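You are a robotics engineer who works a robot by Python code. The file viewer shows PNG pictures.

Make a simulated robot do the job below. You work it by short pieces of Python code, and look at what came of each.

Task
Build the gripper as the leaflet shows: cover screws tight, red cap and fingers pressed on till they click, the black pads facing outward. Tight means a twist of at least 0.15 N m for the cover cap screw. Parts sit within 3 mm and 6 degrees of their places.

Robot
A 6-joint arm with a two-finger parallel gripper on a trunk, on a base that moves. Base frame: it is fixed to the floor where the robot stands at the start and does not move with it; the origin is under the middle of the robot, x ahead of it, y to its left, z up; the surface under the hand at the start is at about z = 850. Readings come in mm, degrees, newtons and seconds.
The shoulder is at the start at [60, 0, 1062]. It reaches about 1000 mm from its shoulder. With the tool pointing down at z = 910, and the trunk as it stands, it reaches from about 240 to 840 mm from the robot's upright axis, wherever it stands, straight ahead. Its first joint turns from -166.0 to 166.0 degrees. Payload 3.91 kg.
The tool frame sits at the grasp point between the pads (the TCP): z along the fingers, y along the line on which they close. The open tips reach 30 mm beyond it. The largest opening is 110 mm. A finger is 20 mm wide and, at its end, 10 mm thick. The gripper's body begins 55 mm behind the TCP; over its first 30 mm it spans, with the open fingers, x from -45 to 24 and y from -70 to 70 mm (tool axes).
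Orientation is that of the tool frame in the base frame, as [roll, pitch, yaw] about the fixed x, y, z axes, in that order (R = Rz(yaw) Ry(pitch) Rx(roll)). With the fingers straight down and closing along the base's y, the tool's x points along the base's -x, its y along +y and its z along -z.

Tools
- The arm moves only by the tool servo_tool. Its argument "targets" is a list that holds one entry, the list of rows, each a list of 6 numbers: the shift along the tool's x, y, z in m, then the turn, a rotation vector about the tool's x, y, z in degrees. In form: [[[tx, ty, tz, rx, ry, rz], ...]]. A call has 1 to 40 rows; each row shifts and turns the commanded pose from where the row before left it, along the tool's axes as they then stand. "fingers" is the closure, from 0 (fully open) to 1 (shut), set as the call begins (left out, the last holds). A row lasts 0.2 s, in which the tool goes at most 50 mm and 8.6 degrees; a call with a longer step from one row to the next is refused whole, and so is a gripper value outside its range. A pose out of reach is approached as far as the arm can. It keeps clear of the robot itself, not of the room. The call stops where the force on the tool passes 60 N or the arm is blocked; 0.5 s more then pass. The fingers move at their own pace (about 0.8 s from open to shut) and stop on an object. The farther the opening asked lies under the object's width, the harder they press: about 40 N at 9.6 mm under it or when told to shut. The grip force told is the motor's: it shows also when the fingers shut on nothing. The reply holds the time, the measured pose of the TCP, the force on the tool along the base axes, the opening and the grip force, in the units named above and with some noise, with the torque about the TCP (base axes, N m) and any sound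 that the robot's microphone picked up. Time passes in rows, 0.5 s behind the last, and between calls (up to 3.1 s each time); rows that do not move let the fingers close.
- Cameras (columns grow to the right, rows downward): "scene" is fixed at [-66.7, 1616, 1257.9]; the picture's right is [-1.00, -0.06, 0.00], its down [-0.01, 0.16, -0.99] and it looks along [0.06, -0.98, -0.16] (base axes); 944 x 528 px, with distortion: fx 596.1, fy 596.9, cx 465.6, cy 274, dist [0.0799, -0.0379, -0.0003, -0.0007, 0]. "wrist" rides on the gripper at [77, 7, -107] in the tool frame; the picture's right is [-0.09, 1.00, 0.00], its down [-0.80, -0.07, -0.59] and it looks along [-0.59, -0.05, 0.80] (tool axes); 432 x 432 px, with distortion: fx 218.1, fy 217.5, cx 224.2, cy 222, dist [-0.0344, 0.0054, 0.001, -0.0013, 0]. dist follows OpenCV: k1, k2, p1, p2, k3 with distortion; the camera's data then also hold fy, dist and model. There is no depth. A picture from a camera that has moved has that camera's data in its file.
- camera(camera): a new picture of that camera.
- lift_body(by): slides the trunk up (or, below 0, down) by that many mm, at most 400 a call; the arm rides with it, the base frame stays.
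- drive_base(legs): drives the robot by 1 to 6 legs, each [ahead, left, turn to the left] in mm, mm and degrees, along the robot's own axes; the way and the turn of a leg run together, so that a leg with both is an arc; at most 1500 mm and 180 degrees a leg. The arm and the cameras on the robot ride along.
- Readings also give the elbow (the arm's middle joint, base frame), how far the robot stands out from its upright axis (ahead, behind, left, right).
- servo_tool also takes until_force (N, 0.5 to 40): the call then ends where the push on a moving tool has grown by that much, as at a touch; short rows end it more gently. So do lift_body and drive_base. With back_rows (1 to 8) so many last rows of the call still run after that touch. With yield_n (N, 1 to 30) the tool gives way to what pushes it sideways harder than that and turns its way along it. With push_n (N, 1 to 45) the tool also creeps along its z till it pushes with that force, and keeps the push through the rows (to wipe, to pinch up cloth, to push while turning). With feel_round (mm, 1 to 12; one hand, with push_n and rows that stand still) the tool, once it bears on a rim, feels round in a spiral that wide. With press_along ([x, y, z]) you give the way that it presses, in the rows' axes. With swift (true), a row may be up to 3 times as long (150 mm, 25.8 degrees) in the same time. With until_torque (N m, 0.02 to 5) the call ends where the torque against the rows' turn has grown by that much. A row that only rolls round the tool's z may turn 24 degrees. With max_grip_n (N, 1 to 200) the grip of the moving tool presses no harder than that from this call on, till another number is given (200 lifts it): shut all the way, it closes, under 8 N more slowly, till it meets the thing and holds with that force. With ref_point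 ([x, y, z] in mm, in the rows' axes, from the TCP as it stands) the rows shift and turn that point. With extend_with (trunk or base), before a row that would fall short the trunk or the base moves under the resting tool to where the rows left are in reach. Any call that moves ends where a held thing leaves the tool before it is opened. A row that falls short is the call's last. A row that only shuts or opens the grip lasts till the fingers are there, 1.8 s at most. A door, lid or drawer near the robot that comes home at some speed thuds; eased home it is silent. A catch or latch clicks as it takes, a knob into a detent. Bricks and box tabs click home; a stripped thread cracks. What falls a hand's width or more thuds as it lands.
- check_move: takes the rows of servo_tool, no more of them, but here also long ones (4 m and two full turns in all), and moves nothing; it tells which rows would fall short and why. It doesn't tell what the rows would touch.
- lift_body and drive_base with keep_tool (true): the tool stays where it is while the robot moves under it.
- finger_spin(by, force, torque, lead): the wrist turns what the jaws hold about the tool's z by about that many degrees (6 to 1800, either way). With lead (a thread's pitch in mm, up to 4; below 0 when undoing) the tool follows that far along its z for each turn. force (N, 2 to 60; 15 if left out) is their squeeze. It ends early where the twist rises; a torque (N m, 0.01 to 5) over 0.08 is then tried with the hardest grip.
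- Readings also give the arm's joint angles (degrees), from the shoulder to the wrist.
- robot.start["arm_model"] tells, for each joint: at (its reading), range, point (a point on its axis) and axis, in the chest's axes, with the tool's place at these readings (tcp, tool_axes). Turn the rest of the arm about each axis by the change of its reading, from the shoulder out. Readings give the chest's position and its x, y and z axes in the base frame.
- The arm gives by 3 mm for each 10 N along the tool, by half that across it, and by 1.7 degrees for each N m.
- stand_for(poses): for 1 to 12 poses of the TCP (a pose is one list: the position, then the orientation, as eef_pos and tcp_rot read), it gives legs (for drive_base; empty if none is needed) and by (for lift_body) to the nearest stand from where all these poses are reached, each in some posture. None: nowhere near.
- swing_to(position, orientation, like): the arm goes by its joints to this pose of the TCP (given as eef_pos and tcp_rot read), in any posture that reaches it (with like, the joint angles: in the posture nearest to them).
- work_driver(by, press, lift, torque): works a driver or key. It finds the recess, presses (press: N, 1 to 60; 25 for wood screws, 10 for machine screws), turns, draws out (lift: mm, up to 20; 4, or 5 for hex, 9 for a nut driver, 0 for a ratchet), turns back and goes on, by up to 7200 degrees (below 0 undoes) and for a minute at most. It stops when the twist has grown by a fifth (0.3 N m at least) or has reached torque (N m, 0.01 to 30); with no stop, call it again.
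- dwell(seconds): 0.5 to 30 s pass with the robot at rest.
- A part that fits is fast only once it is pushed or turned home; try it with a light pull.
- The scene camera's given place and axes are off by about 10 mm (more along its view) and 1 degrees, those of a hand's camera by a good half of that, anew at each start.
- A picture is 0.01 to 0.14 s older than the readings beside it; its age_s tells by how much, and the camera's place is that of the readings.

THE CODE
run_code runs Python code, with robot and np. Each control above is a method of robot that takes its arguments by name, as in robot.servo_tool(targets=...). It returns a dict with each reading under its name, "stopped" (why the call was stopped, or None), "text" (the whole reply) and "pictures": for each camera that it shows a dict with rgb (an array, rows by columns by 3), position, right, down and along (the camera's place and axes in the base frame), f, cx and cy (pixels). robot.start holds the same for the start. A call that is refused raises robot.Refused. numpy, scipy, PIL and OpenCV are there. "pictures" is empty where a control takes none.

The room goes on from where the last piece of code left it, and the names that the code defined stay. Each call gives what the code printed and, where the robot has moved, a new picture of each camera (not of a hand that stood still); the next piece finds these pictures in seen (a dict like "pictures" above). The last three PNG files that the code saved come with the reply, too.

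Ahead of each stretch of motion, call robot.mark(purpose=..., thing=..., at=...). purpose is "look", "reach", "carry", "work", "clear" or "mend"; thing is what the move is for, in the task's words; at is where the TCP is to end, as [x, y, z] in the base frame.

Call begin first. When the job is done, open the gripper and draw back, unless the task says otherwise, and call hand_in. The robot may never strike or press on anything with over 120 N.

Request:
begin()

```text
The code runs in /workdir/runs/start0.
t: 0.0
eef_pos: [467.0, 190.7, 1181.1]
tcp_rot: [-179.9, 0.0, -180.0]
ft_force: [0.5, 0.0, 0.3]
wrist_torque: [-0.01, -0.02, -0.01]
width: 110.1
finger_force: 0.0
joint angles: [-33.3, 19.0, 0.0, 78.5, 0.0, 82.5, 33.4]
elbow: [136.8, 52.0, 1481.8]
trunk travel left (down, up): [-477.0, 63.0]
robot x, y, heading: [3.2, -1.0, 0.1]
stands out: [516.0, 280.0, 294.0, 280.0]
chest position: [0.3, 1.1, 1061.7]
chest axes: [[1.0, 0.0, -0.0006], [0.0, 1.0, -0.0006], [0.0006, 0.0006, 1.0]]
at 0 s; pictures: scene, wrist
```

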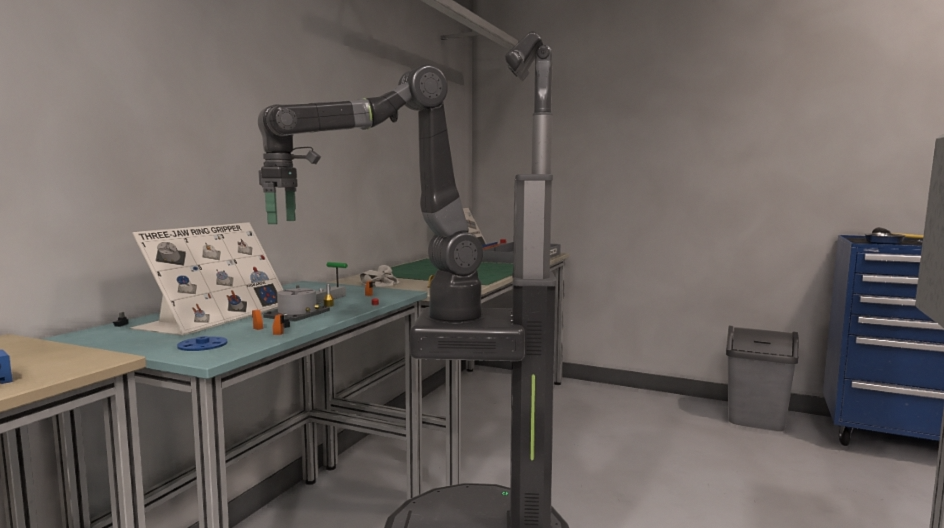

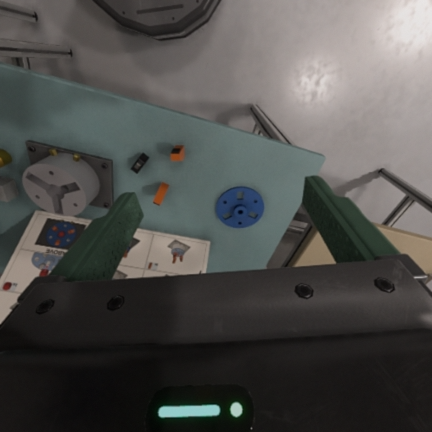

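```python
from PIL import Image
import cv2, json
s=robot.start
print({k:v for k,v in s.items() if k not in('pictures','text')})
for c,p in s['pictures'].items():
    print(c,{k:v for k,v in p.items() if k!='rgb'})
def crop(rgb,x0,y0,x1,y1,k,name):
    im=Image.fromarray(rgb[y0:y1,x0:x1]).resize(((x1-x0)*k,(y1-y0)*k),Image.BICUBIC); im.save(name)
crop(s['pictures']['scene']['rgb'],120,210,300,345,7,'a.png')
crop(s['pictures']['scene']['rgb'],230,245,420,350,7,'b.png')
crop(s['pictures']['wrist']['rgb'],0,110,280,320,5,'c.png')
```

```text
{'stopped': None, 't': 0.0, 'eef_pos': [467.0, 190.7, 1181.1], 'tcp_rot': [-179.9, 0.0, -180.0], 'ft_force': [0.5, 0.0, 0.3], 'wrist_torque': [-0.01, -0.02, -0.01], 'width': 110.1, 'finger_force': 0.0, 'joint angles': [-33.3, 19.0, 0.0, 78.5, 0.0, 82.5, 33.4], 'elbow': [136.8, 52.0, 1481.8], 'trunk travel left (down, up)': [-477.0, 63.0], 'robot x, y, heading': [3.2, -1.0, 0.1], 'stands out': [516.0, 280.0, 294.0, 280.0], 'chest position': [0.3, 1.1, 1061.7], 'chest axes': [[1.0, 0.0, -0.0006], [0.0, 1.0, -0.0006], [0.0006, 0.0006, 1.0]], 'arm_model': {'at': [-33.35, 19.01, 0.0, 78.52, 0.0, 82.46, 33.36], 'range': [[-164.0, 164.0], [-84.0, 118.0], [0.0, 0.0], [2.0, 152.0], [-164.0, 164.0], [-115.0, 115.0], [-172.0, 172.0]], 'point': [[59.5, -0.5, -179.8], [59.4, -0.7, 0.2], [94.4, 22.4, 122.2], [136.6, 50.1, 423.1], [226.6, 109.3, 358.5], [465.1, 188.4, 326.6], [465.2, 188.4, 256.6]], 'axis': [[0.0006, 0.0006, -1.0], [-0.5497, 0.8353, 0.0002], [0.0, 0.0, 0.0], [-0.5497, 0.8353, 0.0002], [0.8282, 0.5451, -0.1303], [-0.5497, 0.8353, 0.0001], [0.0007, 0.0006, -1.0]], 'slides': [False, False, False, False, False, False, False], 'tcp': [465.3, 188.5, 121.6], 'tool_axes': [[-1.0, 0.0002, -0.0007], [0.0002, 1.0, 0.0006], [0.0007, 0.0006, -1.0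]]}}
scene {'position': array([ -66.7, 1616. , 1257.9]), 'right': array([-0.9981, -0.0621,  0.    ]), 'down': array([-0.0101,  0.1616, -0.9868]), 'along': array([ 0.0613, -0.9849, -0.162 ]), 'f': 596.1, 'cx': 465.6, 'cy': 274.0, 'fy': 596.9, 'dist': array([ 0.0799, -0.0379, -0.0003, -0.0007,  0.    ]), 'model': 'radial', 'age_s': 0.05}
wrist {'position': array([ 388.6,  196.8, 1288.5]), 'right': array([ 0.0882,  0.9961, -0.001 ]), 'down': array([ 0.8007, -0.0703,  0.5949]), 'along': array([ 0.5925, -0.0533, -0.8038]), 'f': 218.1, 'cx': 224.2, 'cy': 222.0, 'fy': 217.5, 'dist': array([-0.0344,  0.0054,  0.001 , -0.0013,  0.    ]), 'model': 'radial', 'age_s': 0.047}
at 0 s; pictures: a.png, b.png, c.png
```

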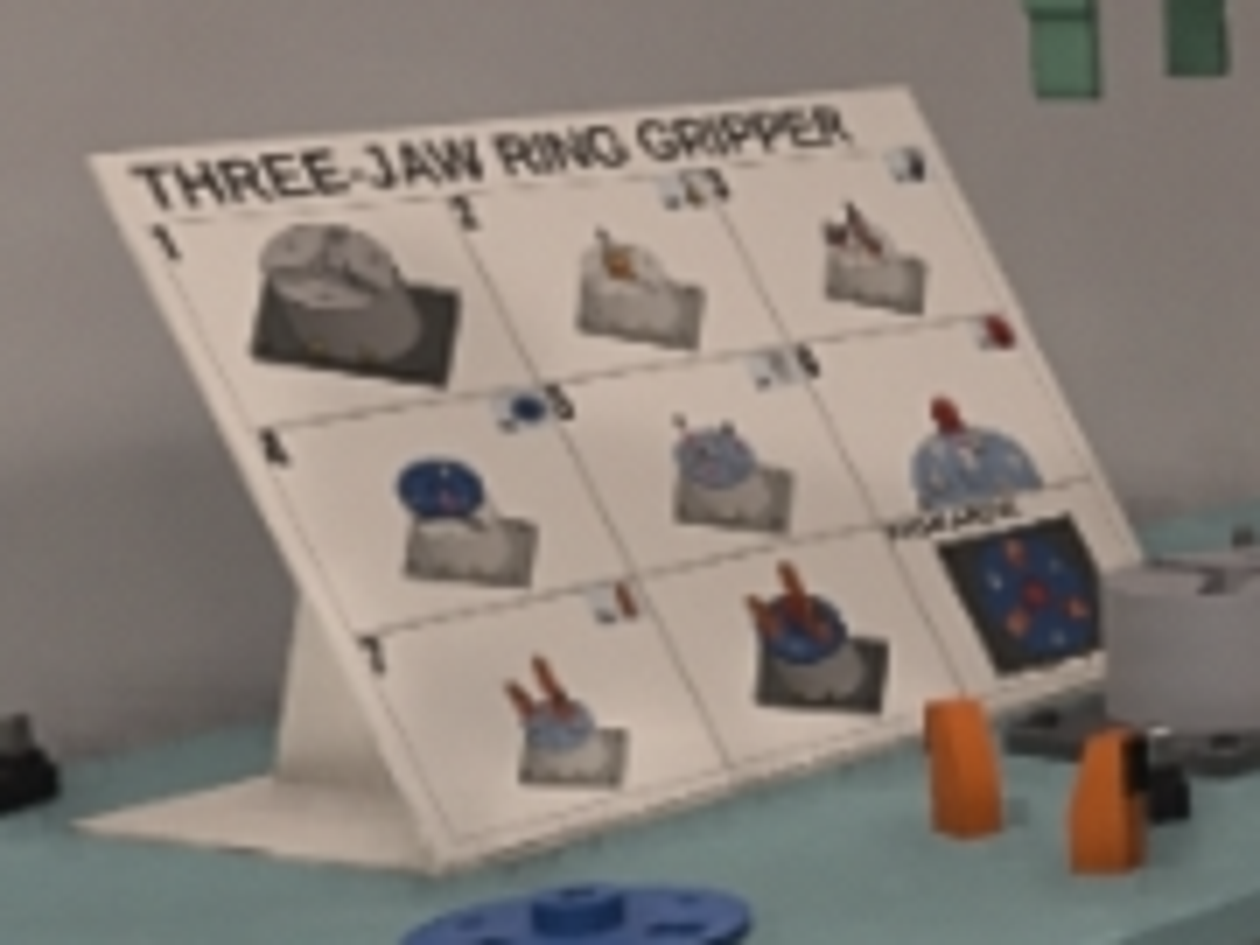

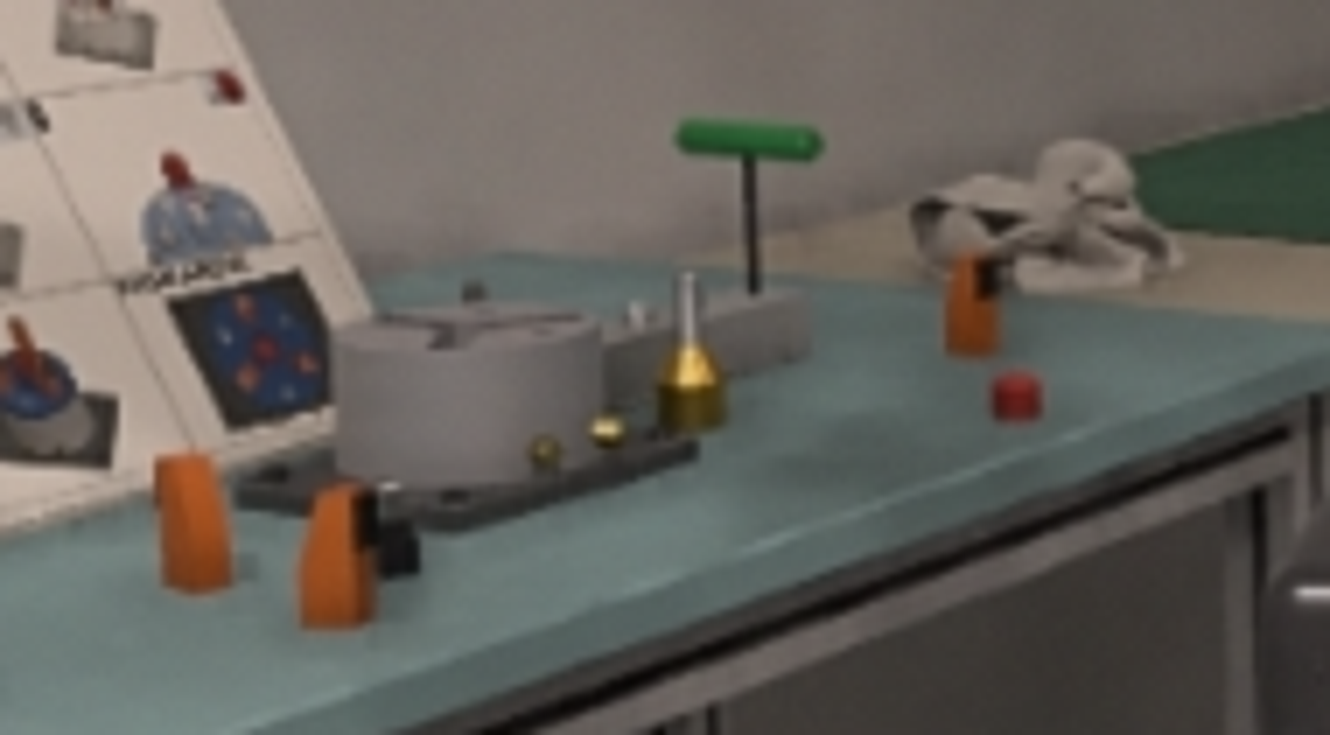

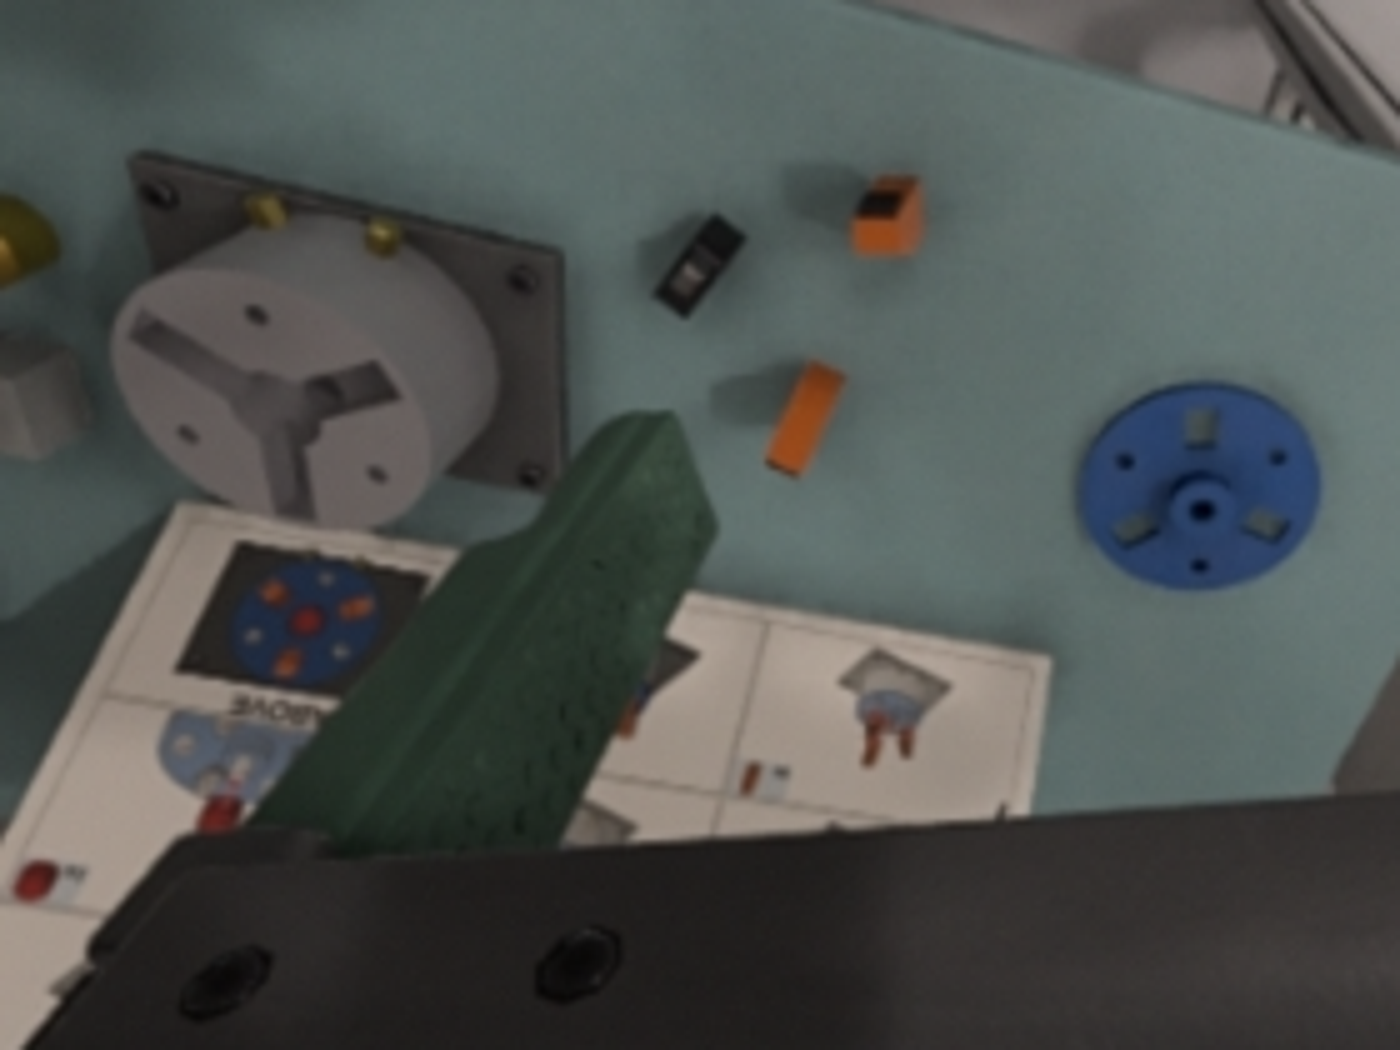

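```python
from scipy.spatial.transform import Rotation as Rot
def K(p): return np.array([[p['f'],0,p['cx']],[0,p.get('fy',p['f']),p['cy']],[0,0,1.]])
def RC(p):
    R=np.array([p['right'],p['down'],p['along']],float).T
    u,_,vt=np.linalg.svd(R); return u@vt
def ray(p,u,v):
    n=cv2.undistortPoints(np.array([[[u,v]]],float),K(p),np.array(p['dist'],float))[0,0]
    d=RC(p)@np.array([n[0],n[1],1.]); return np.array(p['position'],float),d/np.linalg.norm(d)
def onz(p,u,v,z):
    o,d=ray(p,u,v); return o+d*(z-o[2])/d[2]
def proj(p,X):
    X=np.atleast_2d(np.array(X,float)); c=(X-p['position'])@RC(p)
    uv,_=cv2.projectPoints(c.reshape(-1,1,3),np.zeros(3),np.zeros(3),K(p),np.array(p['dist'],float)); return uv.reshape(-1,2)
def tri(*obs):
    A=np.zeros((3,3));b=np.zeros(3);rs=[]
    for p,u,v in obs:
        o,d=ray(p,u,v);M=np.eye(3)-np.outer(d,d);A+=M;b+=M@o;rs.append((o,M))
    X=np.linalg.solve(A,b); return X,[round(float(np.linalg.norm(M@(X-o))),2) for o,M in rs]
def snap(cam,n=6):
    ps=[robot.camera(camera=cam)['pictures'][cam] for i in range(n)]
    p=dict(ps[-1]); p['rgb']=np.clip(np.mean([q['rgb'].astype(float) for q in ps],0)+.5,0,255).astype(np.uint8)
    for k in('position','right','down','along'): p[k]=np.mean([q[k] for q in ps],0)
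    return p
np.set_printoptions(precision=2,suppress=True,linewidth=160)
import time
t0=time.time()
r=robot.camera(camera='scene'); print(r['text'], time.time()-t0)
S0=snap('scene',8);W0=snap('wrist',8)
print(time.time()-t0)
print(robot.camera(camera='wrist')['text'])
crop(S0['rgb'],120,210,300,345,7,'a.png')
crop(S0['rgb'],90,245,430,385,4,'b.png')
for n,(a,b) in dict(cover=((202.5,337.5),(240,212)),housing=((296.5,291),(54.5,191)),corner=((210,370),(325,155))).items():
    print(n,tri((S0,*a),(W0,*b)))
```

```text
taken 2.1187310218811035
10.002392292022705
taken
cover (array([674.83, 207.59, 861.56]), [2.1, 2.1])
housing (array([ 563.24, -158.94,  907.73]), [0.93, 0.93])
corner (array([562.85, 393.91, 840.7 ]), [0.61, 0.61])
at 0 s; pictures: a.png, b.png
```

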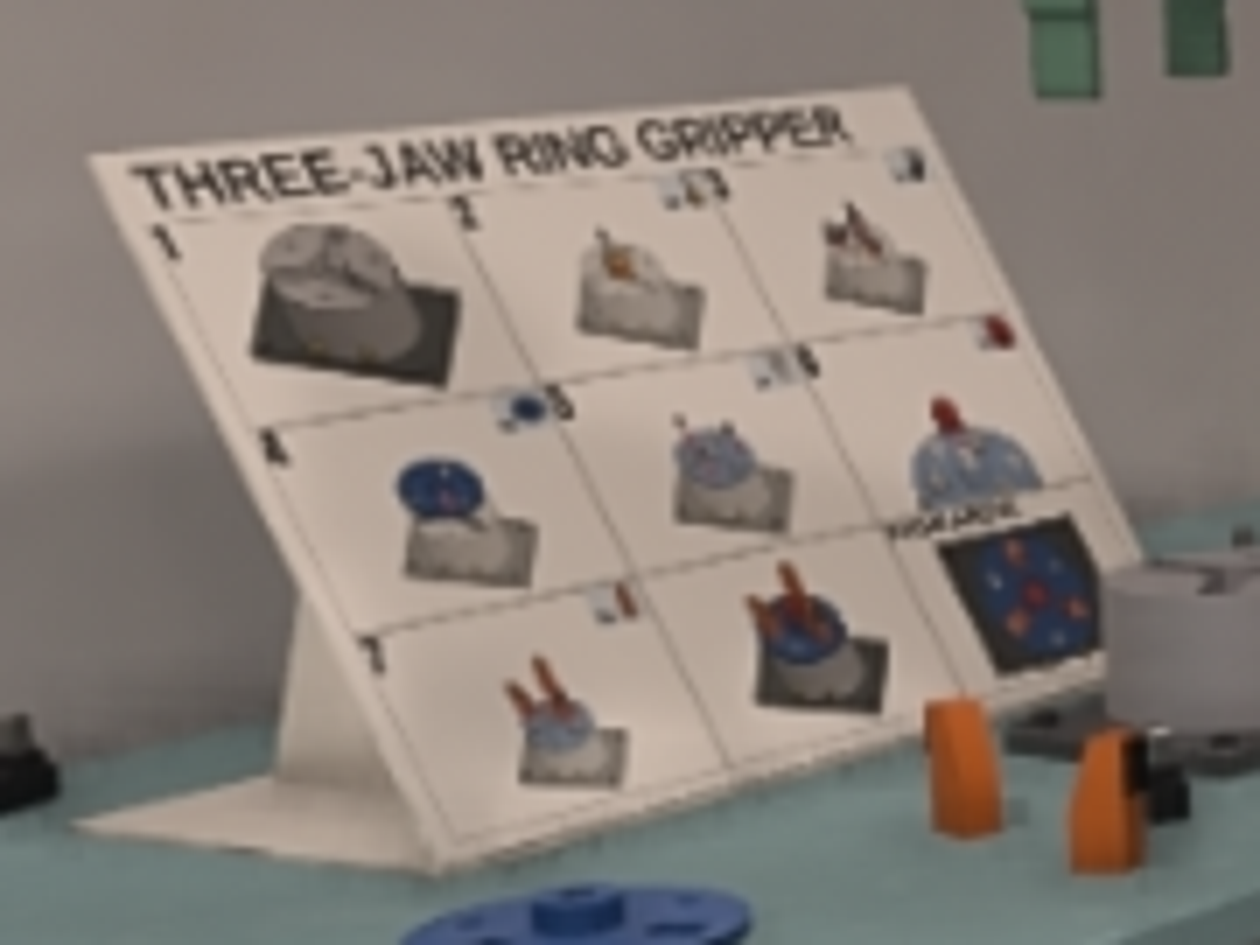

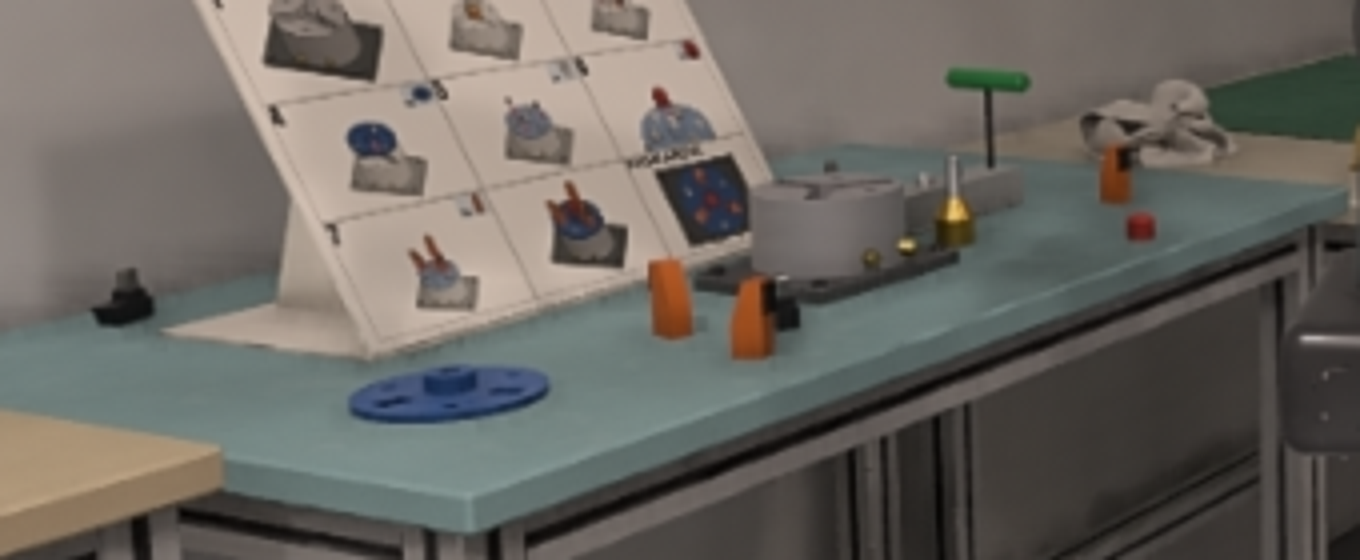

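```python
def sb(u,v): return (90+u/4-.375,245+v/4-.375)
for n,uv in dict(jawL=(124,322),cover=(450,396),fA=(672,335),fB=(752,357),jawM=(785,326),piston=(955,243),fC=(1116,201),cap=(1141,238),blockfar=(1022,203),leafL=(368,358),leafback=(165,331),tabc=(472,495),tabc2=(1345,186),tabc3=(850,145),tabback=(0,333),plate1=(822,302),plate2=(957,264),plate3=(698,289)).items():
    print(n,onz(S0,*sb(*uv),843))
print('jawR top',onz(S0,*sb(830,163),843+35))
for n,uv in dict(p1=(135,155),p2=(560,252),p3=(560,490),jawM=(700,265),fA=(820,385),fB=(895,200),cover=(1200,485),leafL=(1050,657),leafR=(182,503),e1=(850,0),e2=(1400,155)).items():
    print(n,onz(W0,uv[0]/5-.4,110+uv[1]/5-.4,850))
# top view
def ortho(p,x0,x1,y0,y1,z,k,name=None):
    xs=np.arange(x1,x0,-1/k);ys=np.arange(y1,y0,-1/k)
    Y,X=np.meshgrid(ys,xs);P=np.stack([X.ravel(),Y.ravel(),np.full(X.size,z)],1)
    c=(P-p['position'])@RC(p);x=c[:,0]/c[:,2];y=c[:,1]/c[:,2];r2=x*x+y*y;k1,k2,p1,p2,k3=p['dist']
    f=1+k1*r2+k2*r2*r2
    u=p['f']*(x*f+2*p1*x*y+p2*(r2+2*x*x))+p['cx'];v=p['fy']*(y*f+p1*(r2+2*y*y)+2*p2*x*y)+p['cy']
    u[c[:,2]<=0]=-10
    im=cv2.remap(p['rgb'],u.reshape(X.shape).astype(np.float32),v.reshape(X.shape).astype(np.float32),cv2.INTER_CUBIC)
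    if name: Image.fromarray(im).save(name)
    return im
ortho(S0,100,1200,-900,500,843,0.8,'a.png');ortho(W0,100,1200,-900,500,850,0.8,'b.png');
```

```text
jawL [992.92  28.6  843.  ]
cover [678.32 200.99 843.  ]
fA [602.85  47.58 843.  ]
fB [527.05 101.82 843.  ]
jawM [535.03  19.6  843.  ]
piston [ 495.47 -252.91  843.  ]
fC [ 404.19 -431.43  843.  ]
cap [ 349.52 -280.15  843.  ]
blockfar [ 484.37 -417.86  843.  ]
leafL [776.09 115.05 843.  ]
leafback [949.9   51.67 843.  ]
tabc [570.7  389.46 843.  ]
tabc2 [ 211.29 -512.66  843.  ]
tabc3 [ 731.04 -697.23  843.  ]
tabback [1056.37   61.56  843.  ]
plate1 [533.55 -50.57 843.  ]
plate2 [ 471.89 -177.73  843.  ]
plate3 [638.52 -85.9  843.  ]
jawR top [ 650.99 -411.85  878.  ]
p1 [ 474.13 -207.94  850.  ]
p2 [530.51 -51.66 850.  ]
p3 [645.   -97.85 850.  ]
jawM [541.68   5.12 850.  ]
fA [601.41  41.35 850.  ]
fB [522.36  92.32 850.  ]
cover [669.52 208.25 850.  ]
leafL [771.56 123.25 850.  ]
leafR [ 634.92 -289.01  850.  ]
e1 [448.15  91.25 850.  ]
e2 [521.92 294.28 850.  ]
at 0 s; pictures: a.png, b.png
```

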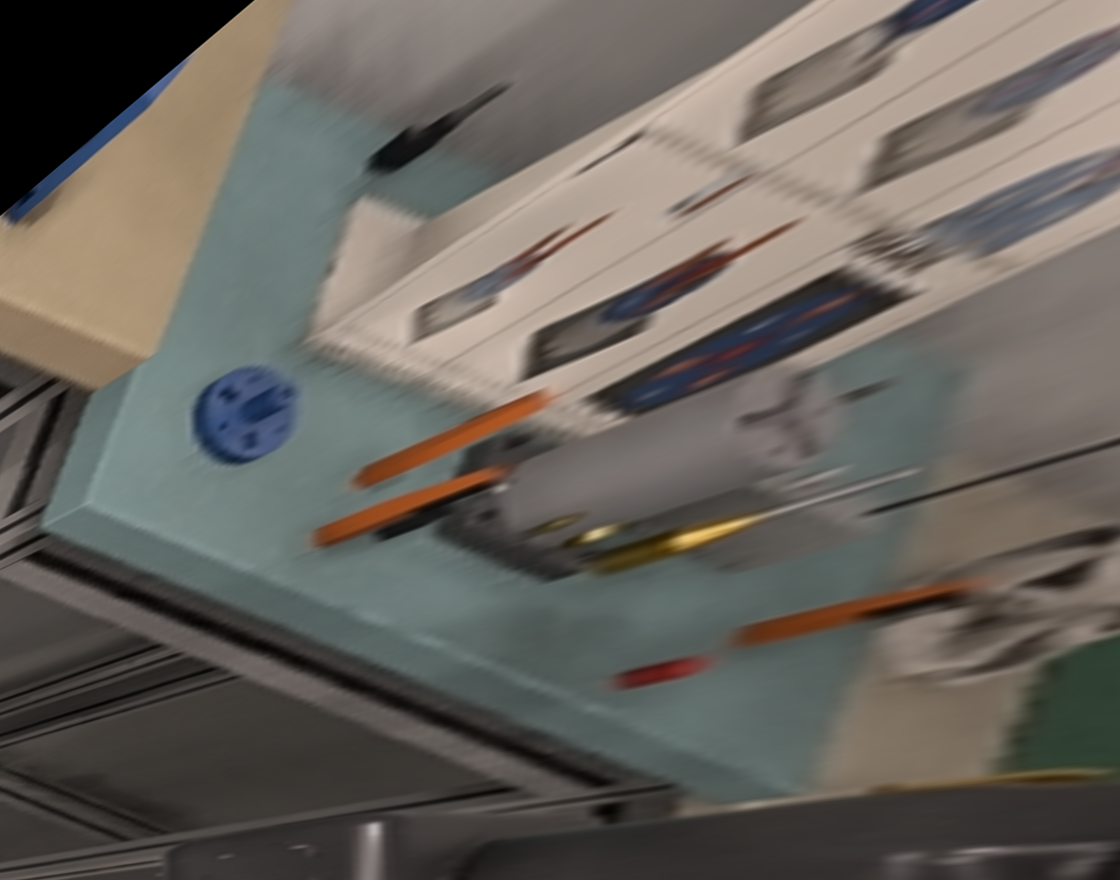

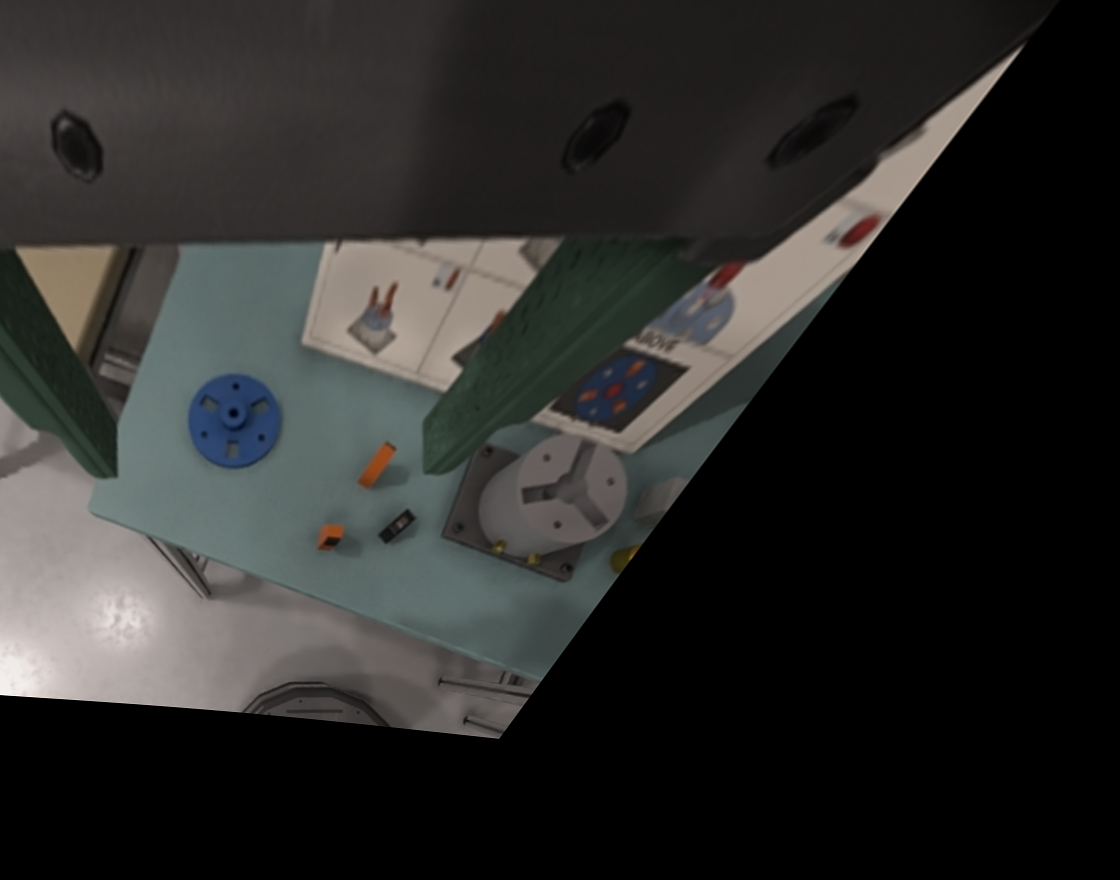

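```python
R0=np.diag([-1.,1,-1])
def Rd(yaw,tilt=0,side=0): return Rot.from_euler('z',yaw,degrees=True).as_matrix()@Rot.from_euler('y',-tilt,degrees=True).as_matrix()@Rot.from_euler('x',side,degrees=True).as_matrix()@R0
ST={'r':robot.start}
def pose(r=None):
    r=r or ST['r']; return np.array(r['eef_pos'],float),Rot.from_euler('xyz',r['tcp_rot'],degrees=True).as_matrix()
def yawof(R): return np.degrees(np.arctan2(-R[0,1],R[1,1]))
def show(r):
    ST['r']=r;p,R=pose(r)
    print('t',r['t'],'p',p,'yaw %.1f'%yawof(R),'z',(R[:,2]*57.3).round(1)[:2],'F',r['ft_force'],'T',r['wrist_torque'],'w',r['width'],'g',r['finger_force'],'stop:',r['stopped'])
    ex=[l for l in r['text'].split('\n') if l.split(':')[0] not in('t','eef_pos','tcp_rot','ft_force','wrist_torque','width','finger_force','elbow','trunk travel left (down, up)','robot x, y, heading','stands out','chest position','chest axes')]
    print('   ',' | '.join(ex))
    return r
def plan(wps,vmax=45,wmax=8,blend=40,start=None,ease=True):
    p,R=start or pose()
    P=[p]+[np.array(w[0],float) for w in wps];Rs=[R]+[w[1] for w in wps]
    # dense path, parametrised in rows at full speed
    pts=[];rots=[];ss=[];s0=0
    for i in range(len(P)-1):
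        rv=Rot.from_matrix(Rs[i].T@Rs[i+1]).as_rotvec()
        v=wps[i][2] if len(wps[i])>2 else vmax
        L=max(np.linalg.norm(P[i+1]-P[i])/v,np.degrees(np.linalg.norm(rv))/wmax,1e-3)
        for a in np.linspace(0,1,200,endpoint=(i==len(P)-2)):
            pts.append(P[i]+a*(P[i+1]-P[i]));rots.append((i,a,rv));ss.append(s0+a*L)
        s0+=L
    ss=np.array(ss);pts=np.array(pts)
    ta=min(2.,s0) if ease else 0
    n=int(np.ceil(s0+ta));n=max(n,2)
    t=np.arange(n)+.5
    w=np.minimum(1,np.minimum(t,n-t)/max(ta,1e-6));sr=np.cumsum(w)/w.sum()*s0
    segs=np.array([r_[0]+r_[1] for r_ in rots])
    out=[]
    for s_ in sr:
        q=np.interp(s_,ss,segs);i=min(int(q),len(P)-2);a=q-i
        rv=Rot.from_matrix(Rs[i].T@Rs[i+1]).as_rotvec()
        out.append((P[i]+a*(P[i+1]-P[i]),Rs[i]@Rot.from_rotvec(a*rv).as_matrix()))
    rows=[];pp,RR=p,R
    for q,Q in out:
        rows.append([float(x) for x in list(RR.T@(q-pp)/1000)+list(Rot.from_matrix(RR.T@Q).as_rotvec(degrees=True))]);pp,RR=q,Q
    return rows
def go(wps,still=0,vmax=45,wmax=8,**kw):
    rows=plan(wps,vmax,wmax)+[[0.]*6]*still
    while rows:
        r=robot.servo_tool(targets=[rows[:40]],**kw);rows=rows[40:]
        if r['stopped']: break
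    return show(r)
def chk(wps):
    p,R=pose();rows=[]
    for w in wps:
        q,Q=np.array(w[0],float),w[1]
        rows.append([float(x) for x in list(R.T@(q-p)/1000)+list(Rot.from_matrix(R.T@Q).as_rotvec(degrees=True))]);p,R=q,Q
    print(robot.check_move(targets=[rows])['text'])
V={}
def view(name,n=5):
    p=snap('wrist',n);p['tcp']=pose();p['width']=ST['r']['width'];V[name]=p;return p
W0['tcp']=pose();W0['width']=110;V['w0']=W0
wp=[((660,-70,1150),Rd(-16,42))]
chk(wp)
```

```text
every row is in reach
at 0 s; pictures: scene, wrist
```

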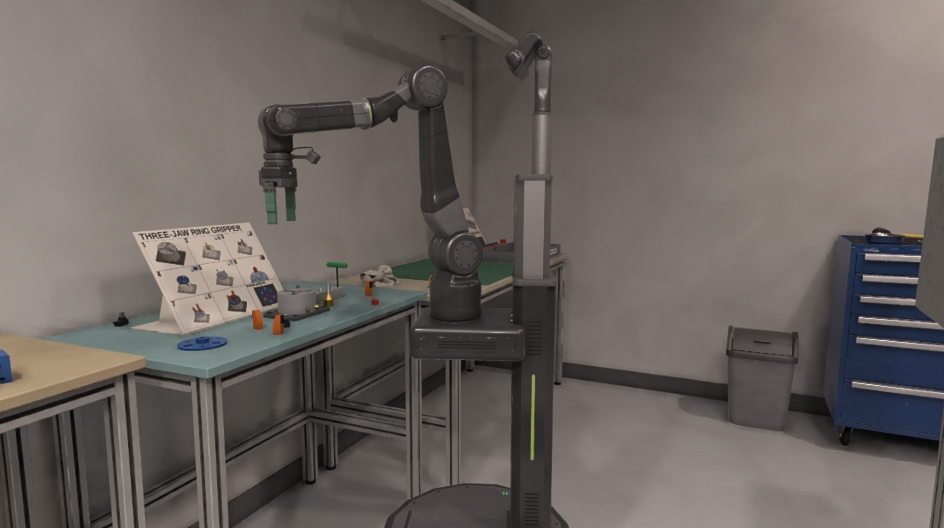

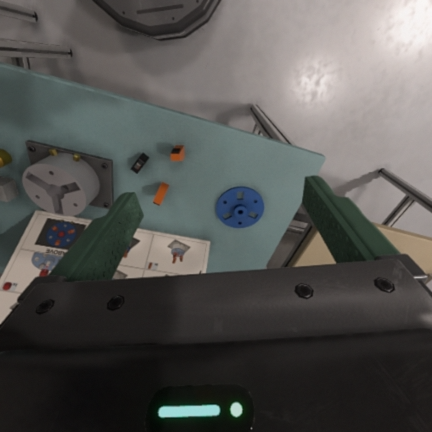

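```python
def onplane(p,u,v,X0,n):
    o,d=ray(p,u,v);return o+d*((np.array(X0)-o)@n)/(d@n)
nl=np.array([.315,.949,0])
TL=onplane(S0,132,232,[776,115,843],nl);TR=onplane(S0,249.5,222,[639,-297,843],nl);print(TL,TR)
p0,Rt0=pose()
cam_t=Rt0.T@(W0['position']-p0);cam_R=Rt0.T@RC(W0);print(cam_t,cam_R)
def vcam(pos,R):
    Rc=R@cam_R;return dict(W0,position=np.array(pos)+R@cam_t,right=Rc[:,0],down=Rc[:,1],along=Rc[:,2])
for pos,R in [((660,-70,1150),Rd(-16,42)),((650,-70,1110),Rd(-14,48)),((640,-70,1130),Rd(-14,45))]:
    print(proj(vcam(pos,R),[TL,TR,[772,123,850],[635,-289,850],[563,-159,910]]).round(0).tolist())
```

```text
[ 911.12   70.15 1106.7 ] [ 775.67 -342.36 1103.59]
[  78.4     5.91 -107.41] [[-0.09 -0.8  -0.59]
 [ 1.   -0.07 -0.05]
 [-0.   -0.59  0.8 ]]
[[364.0, 211.0], [84.0, 227.0], [400.0, -38.0], [24.0, -11.0], [-5.0, -199.0]]
[[358.0, 224.0], [81.0, 240.0], [416.0, -29.0], [-5.0, -15.0], [-53.0, -219.0]]
[[355.0, 219.0], [87.0, 234.0], [399.0, -15.0], [22.0, -3.0], [12.0, -157.0]]
at 0 s; pictures: none, as the robot has not moved
```

```python
robot.mark(purpose='look',thing='leaflet',at=[640,-70,1130])
go([((640,-70,1130),Rd(-14,44))])
p=view('leaf',8)
im=Image.fromarray(p['rgb'][0:260,10:420][::-1,::-1]).resize((410*4,260*4),Image.BICUBIC);im.save('a.png')
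```

```text
t 3.2 p [ 639.5  -73.8 1132.7] yaw -13.9 z [38.6 -9.6] F [-0.7, 0.3, -0.1] T [-0.02, 0.0, -0.01] w 110.1 g 0.1 stop: None
    joint angles: [-2.1, 24.6, 0.0, 95.4, -33.5, 20.3, 43.4] | joints allow a turn about the tool's z of: [130.0, -210.0]
at 3 s; pictures: scene, wrist, a.png
```

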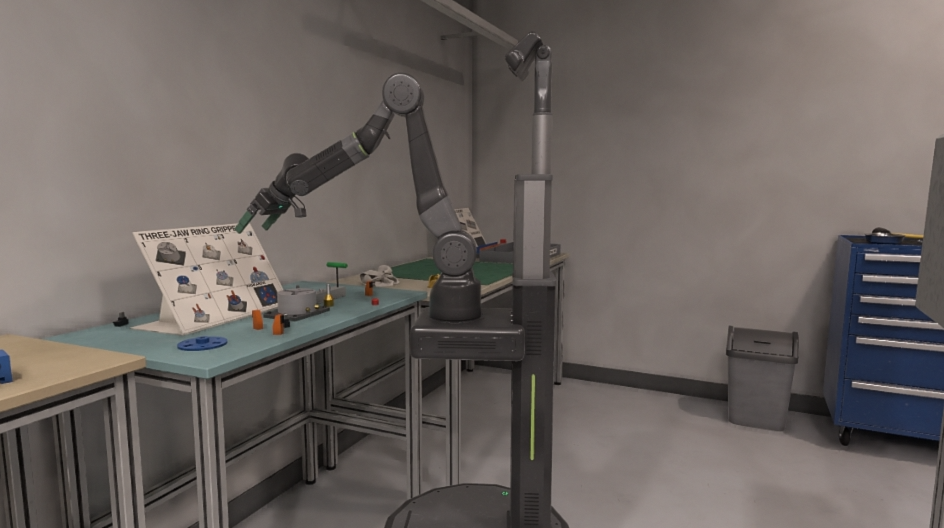

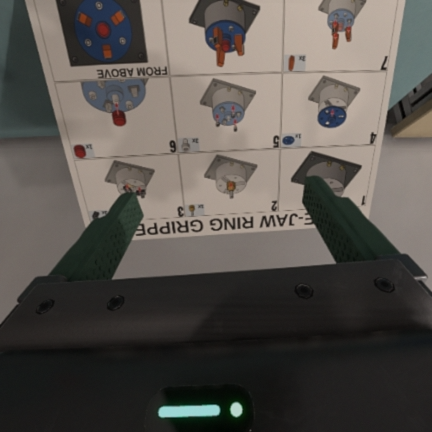

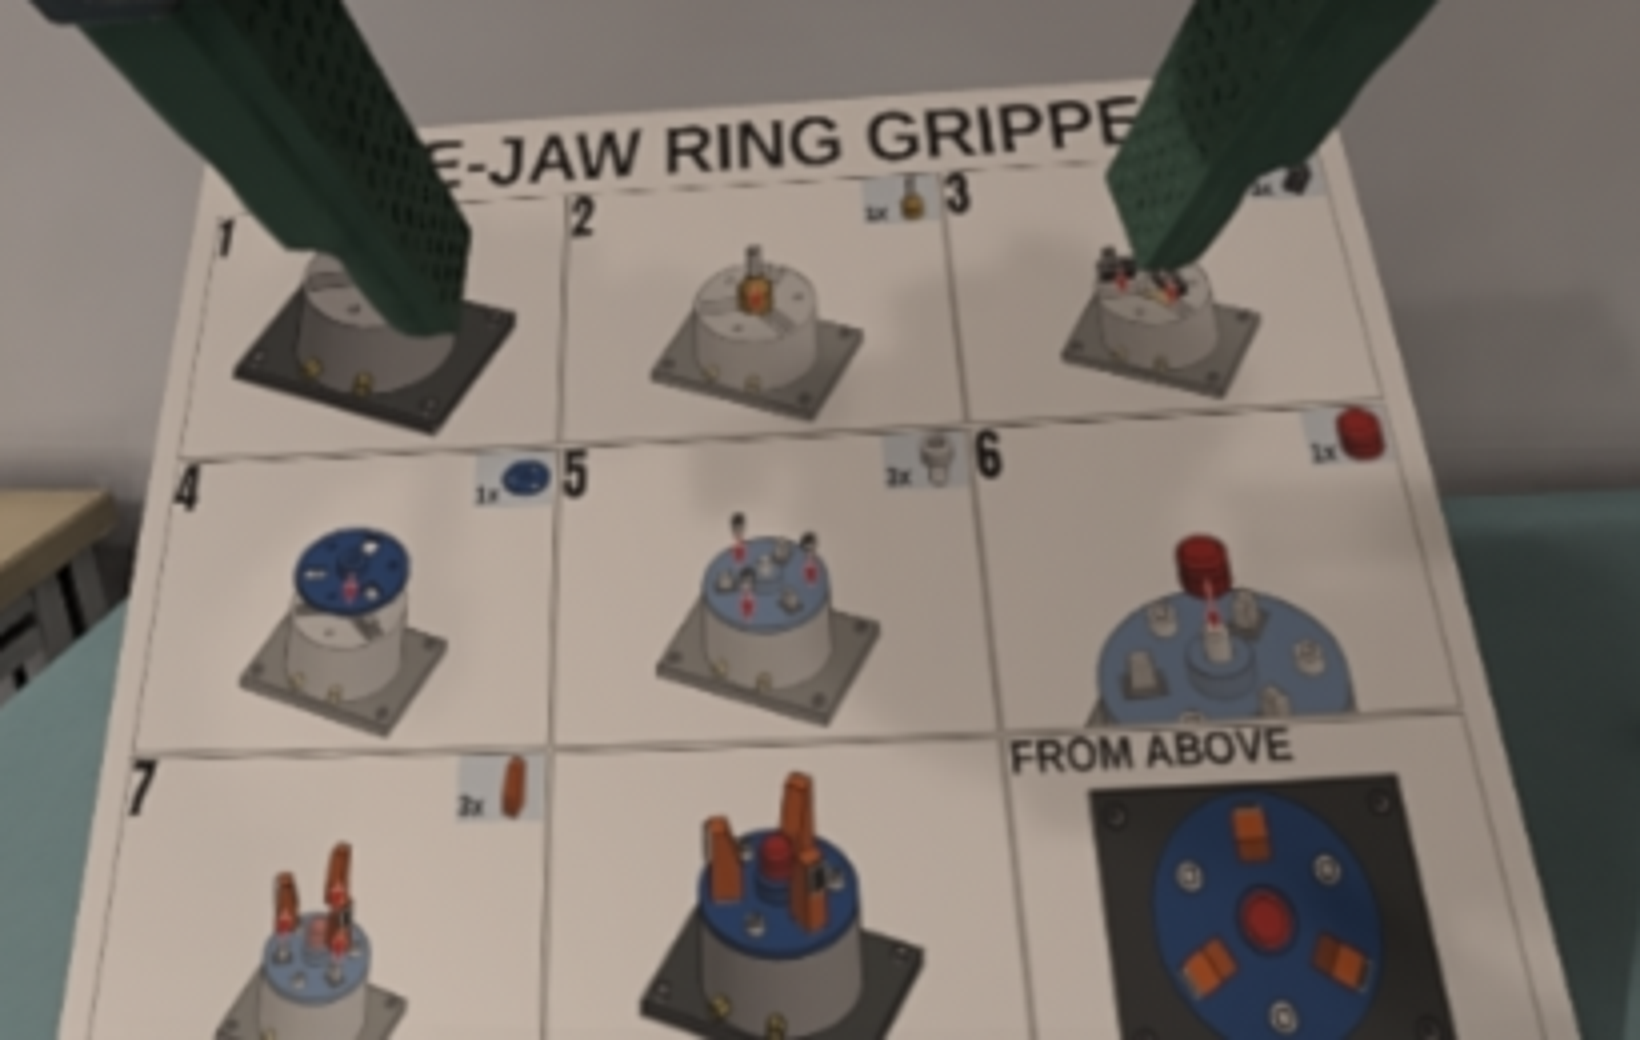

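```python
robot.mark(purpose='reach',thing='piston',at=[475,-240,1090])
go([((475,-240,1090),Rd(-19))])
p=view('a1',8)
def up(p,name,k=4,box=(0,0,432,290)):
    x0,y0,x1,y1=box;crop(p['rgb'],x0,y0,x1,y1,k,name)
up(p,'a.png')
crop(V['leaf']['rgb'][::-1,::-1],260,200,350,290,10,'b.png')
```

```text
t 5.7 p [ 475.3 -239.4 1090.2] yaw -19.1 z [-0.   0.2] F [-0.1, 0.4, -0.6] T [0.0, 0.04, -0.01] w 110.1 g 0.0 stop: None
    joint angles: [22.1, 27.4, 0.0, 82.7, 0.2, 69.8, -3.0] | joints allow a turn about the tool's z of: [170.0, -170.0]
at 6 s; pictures: scene, wrist, a.png, b.png
```

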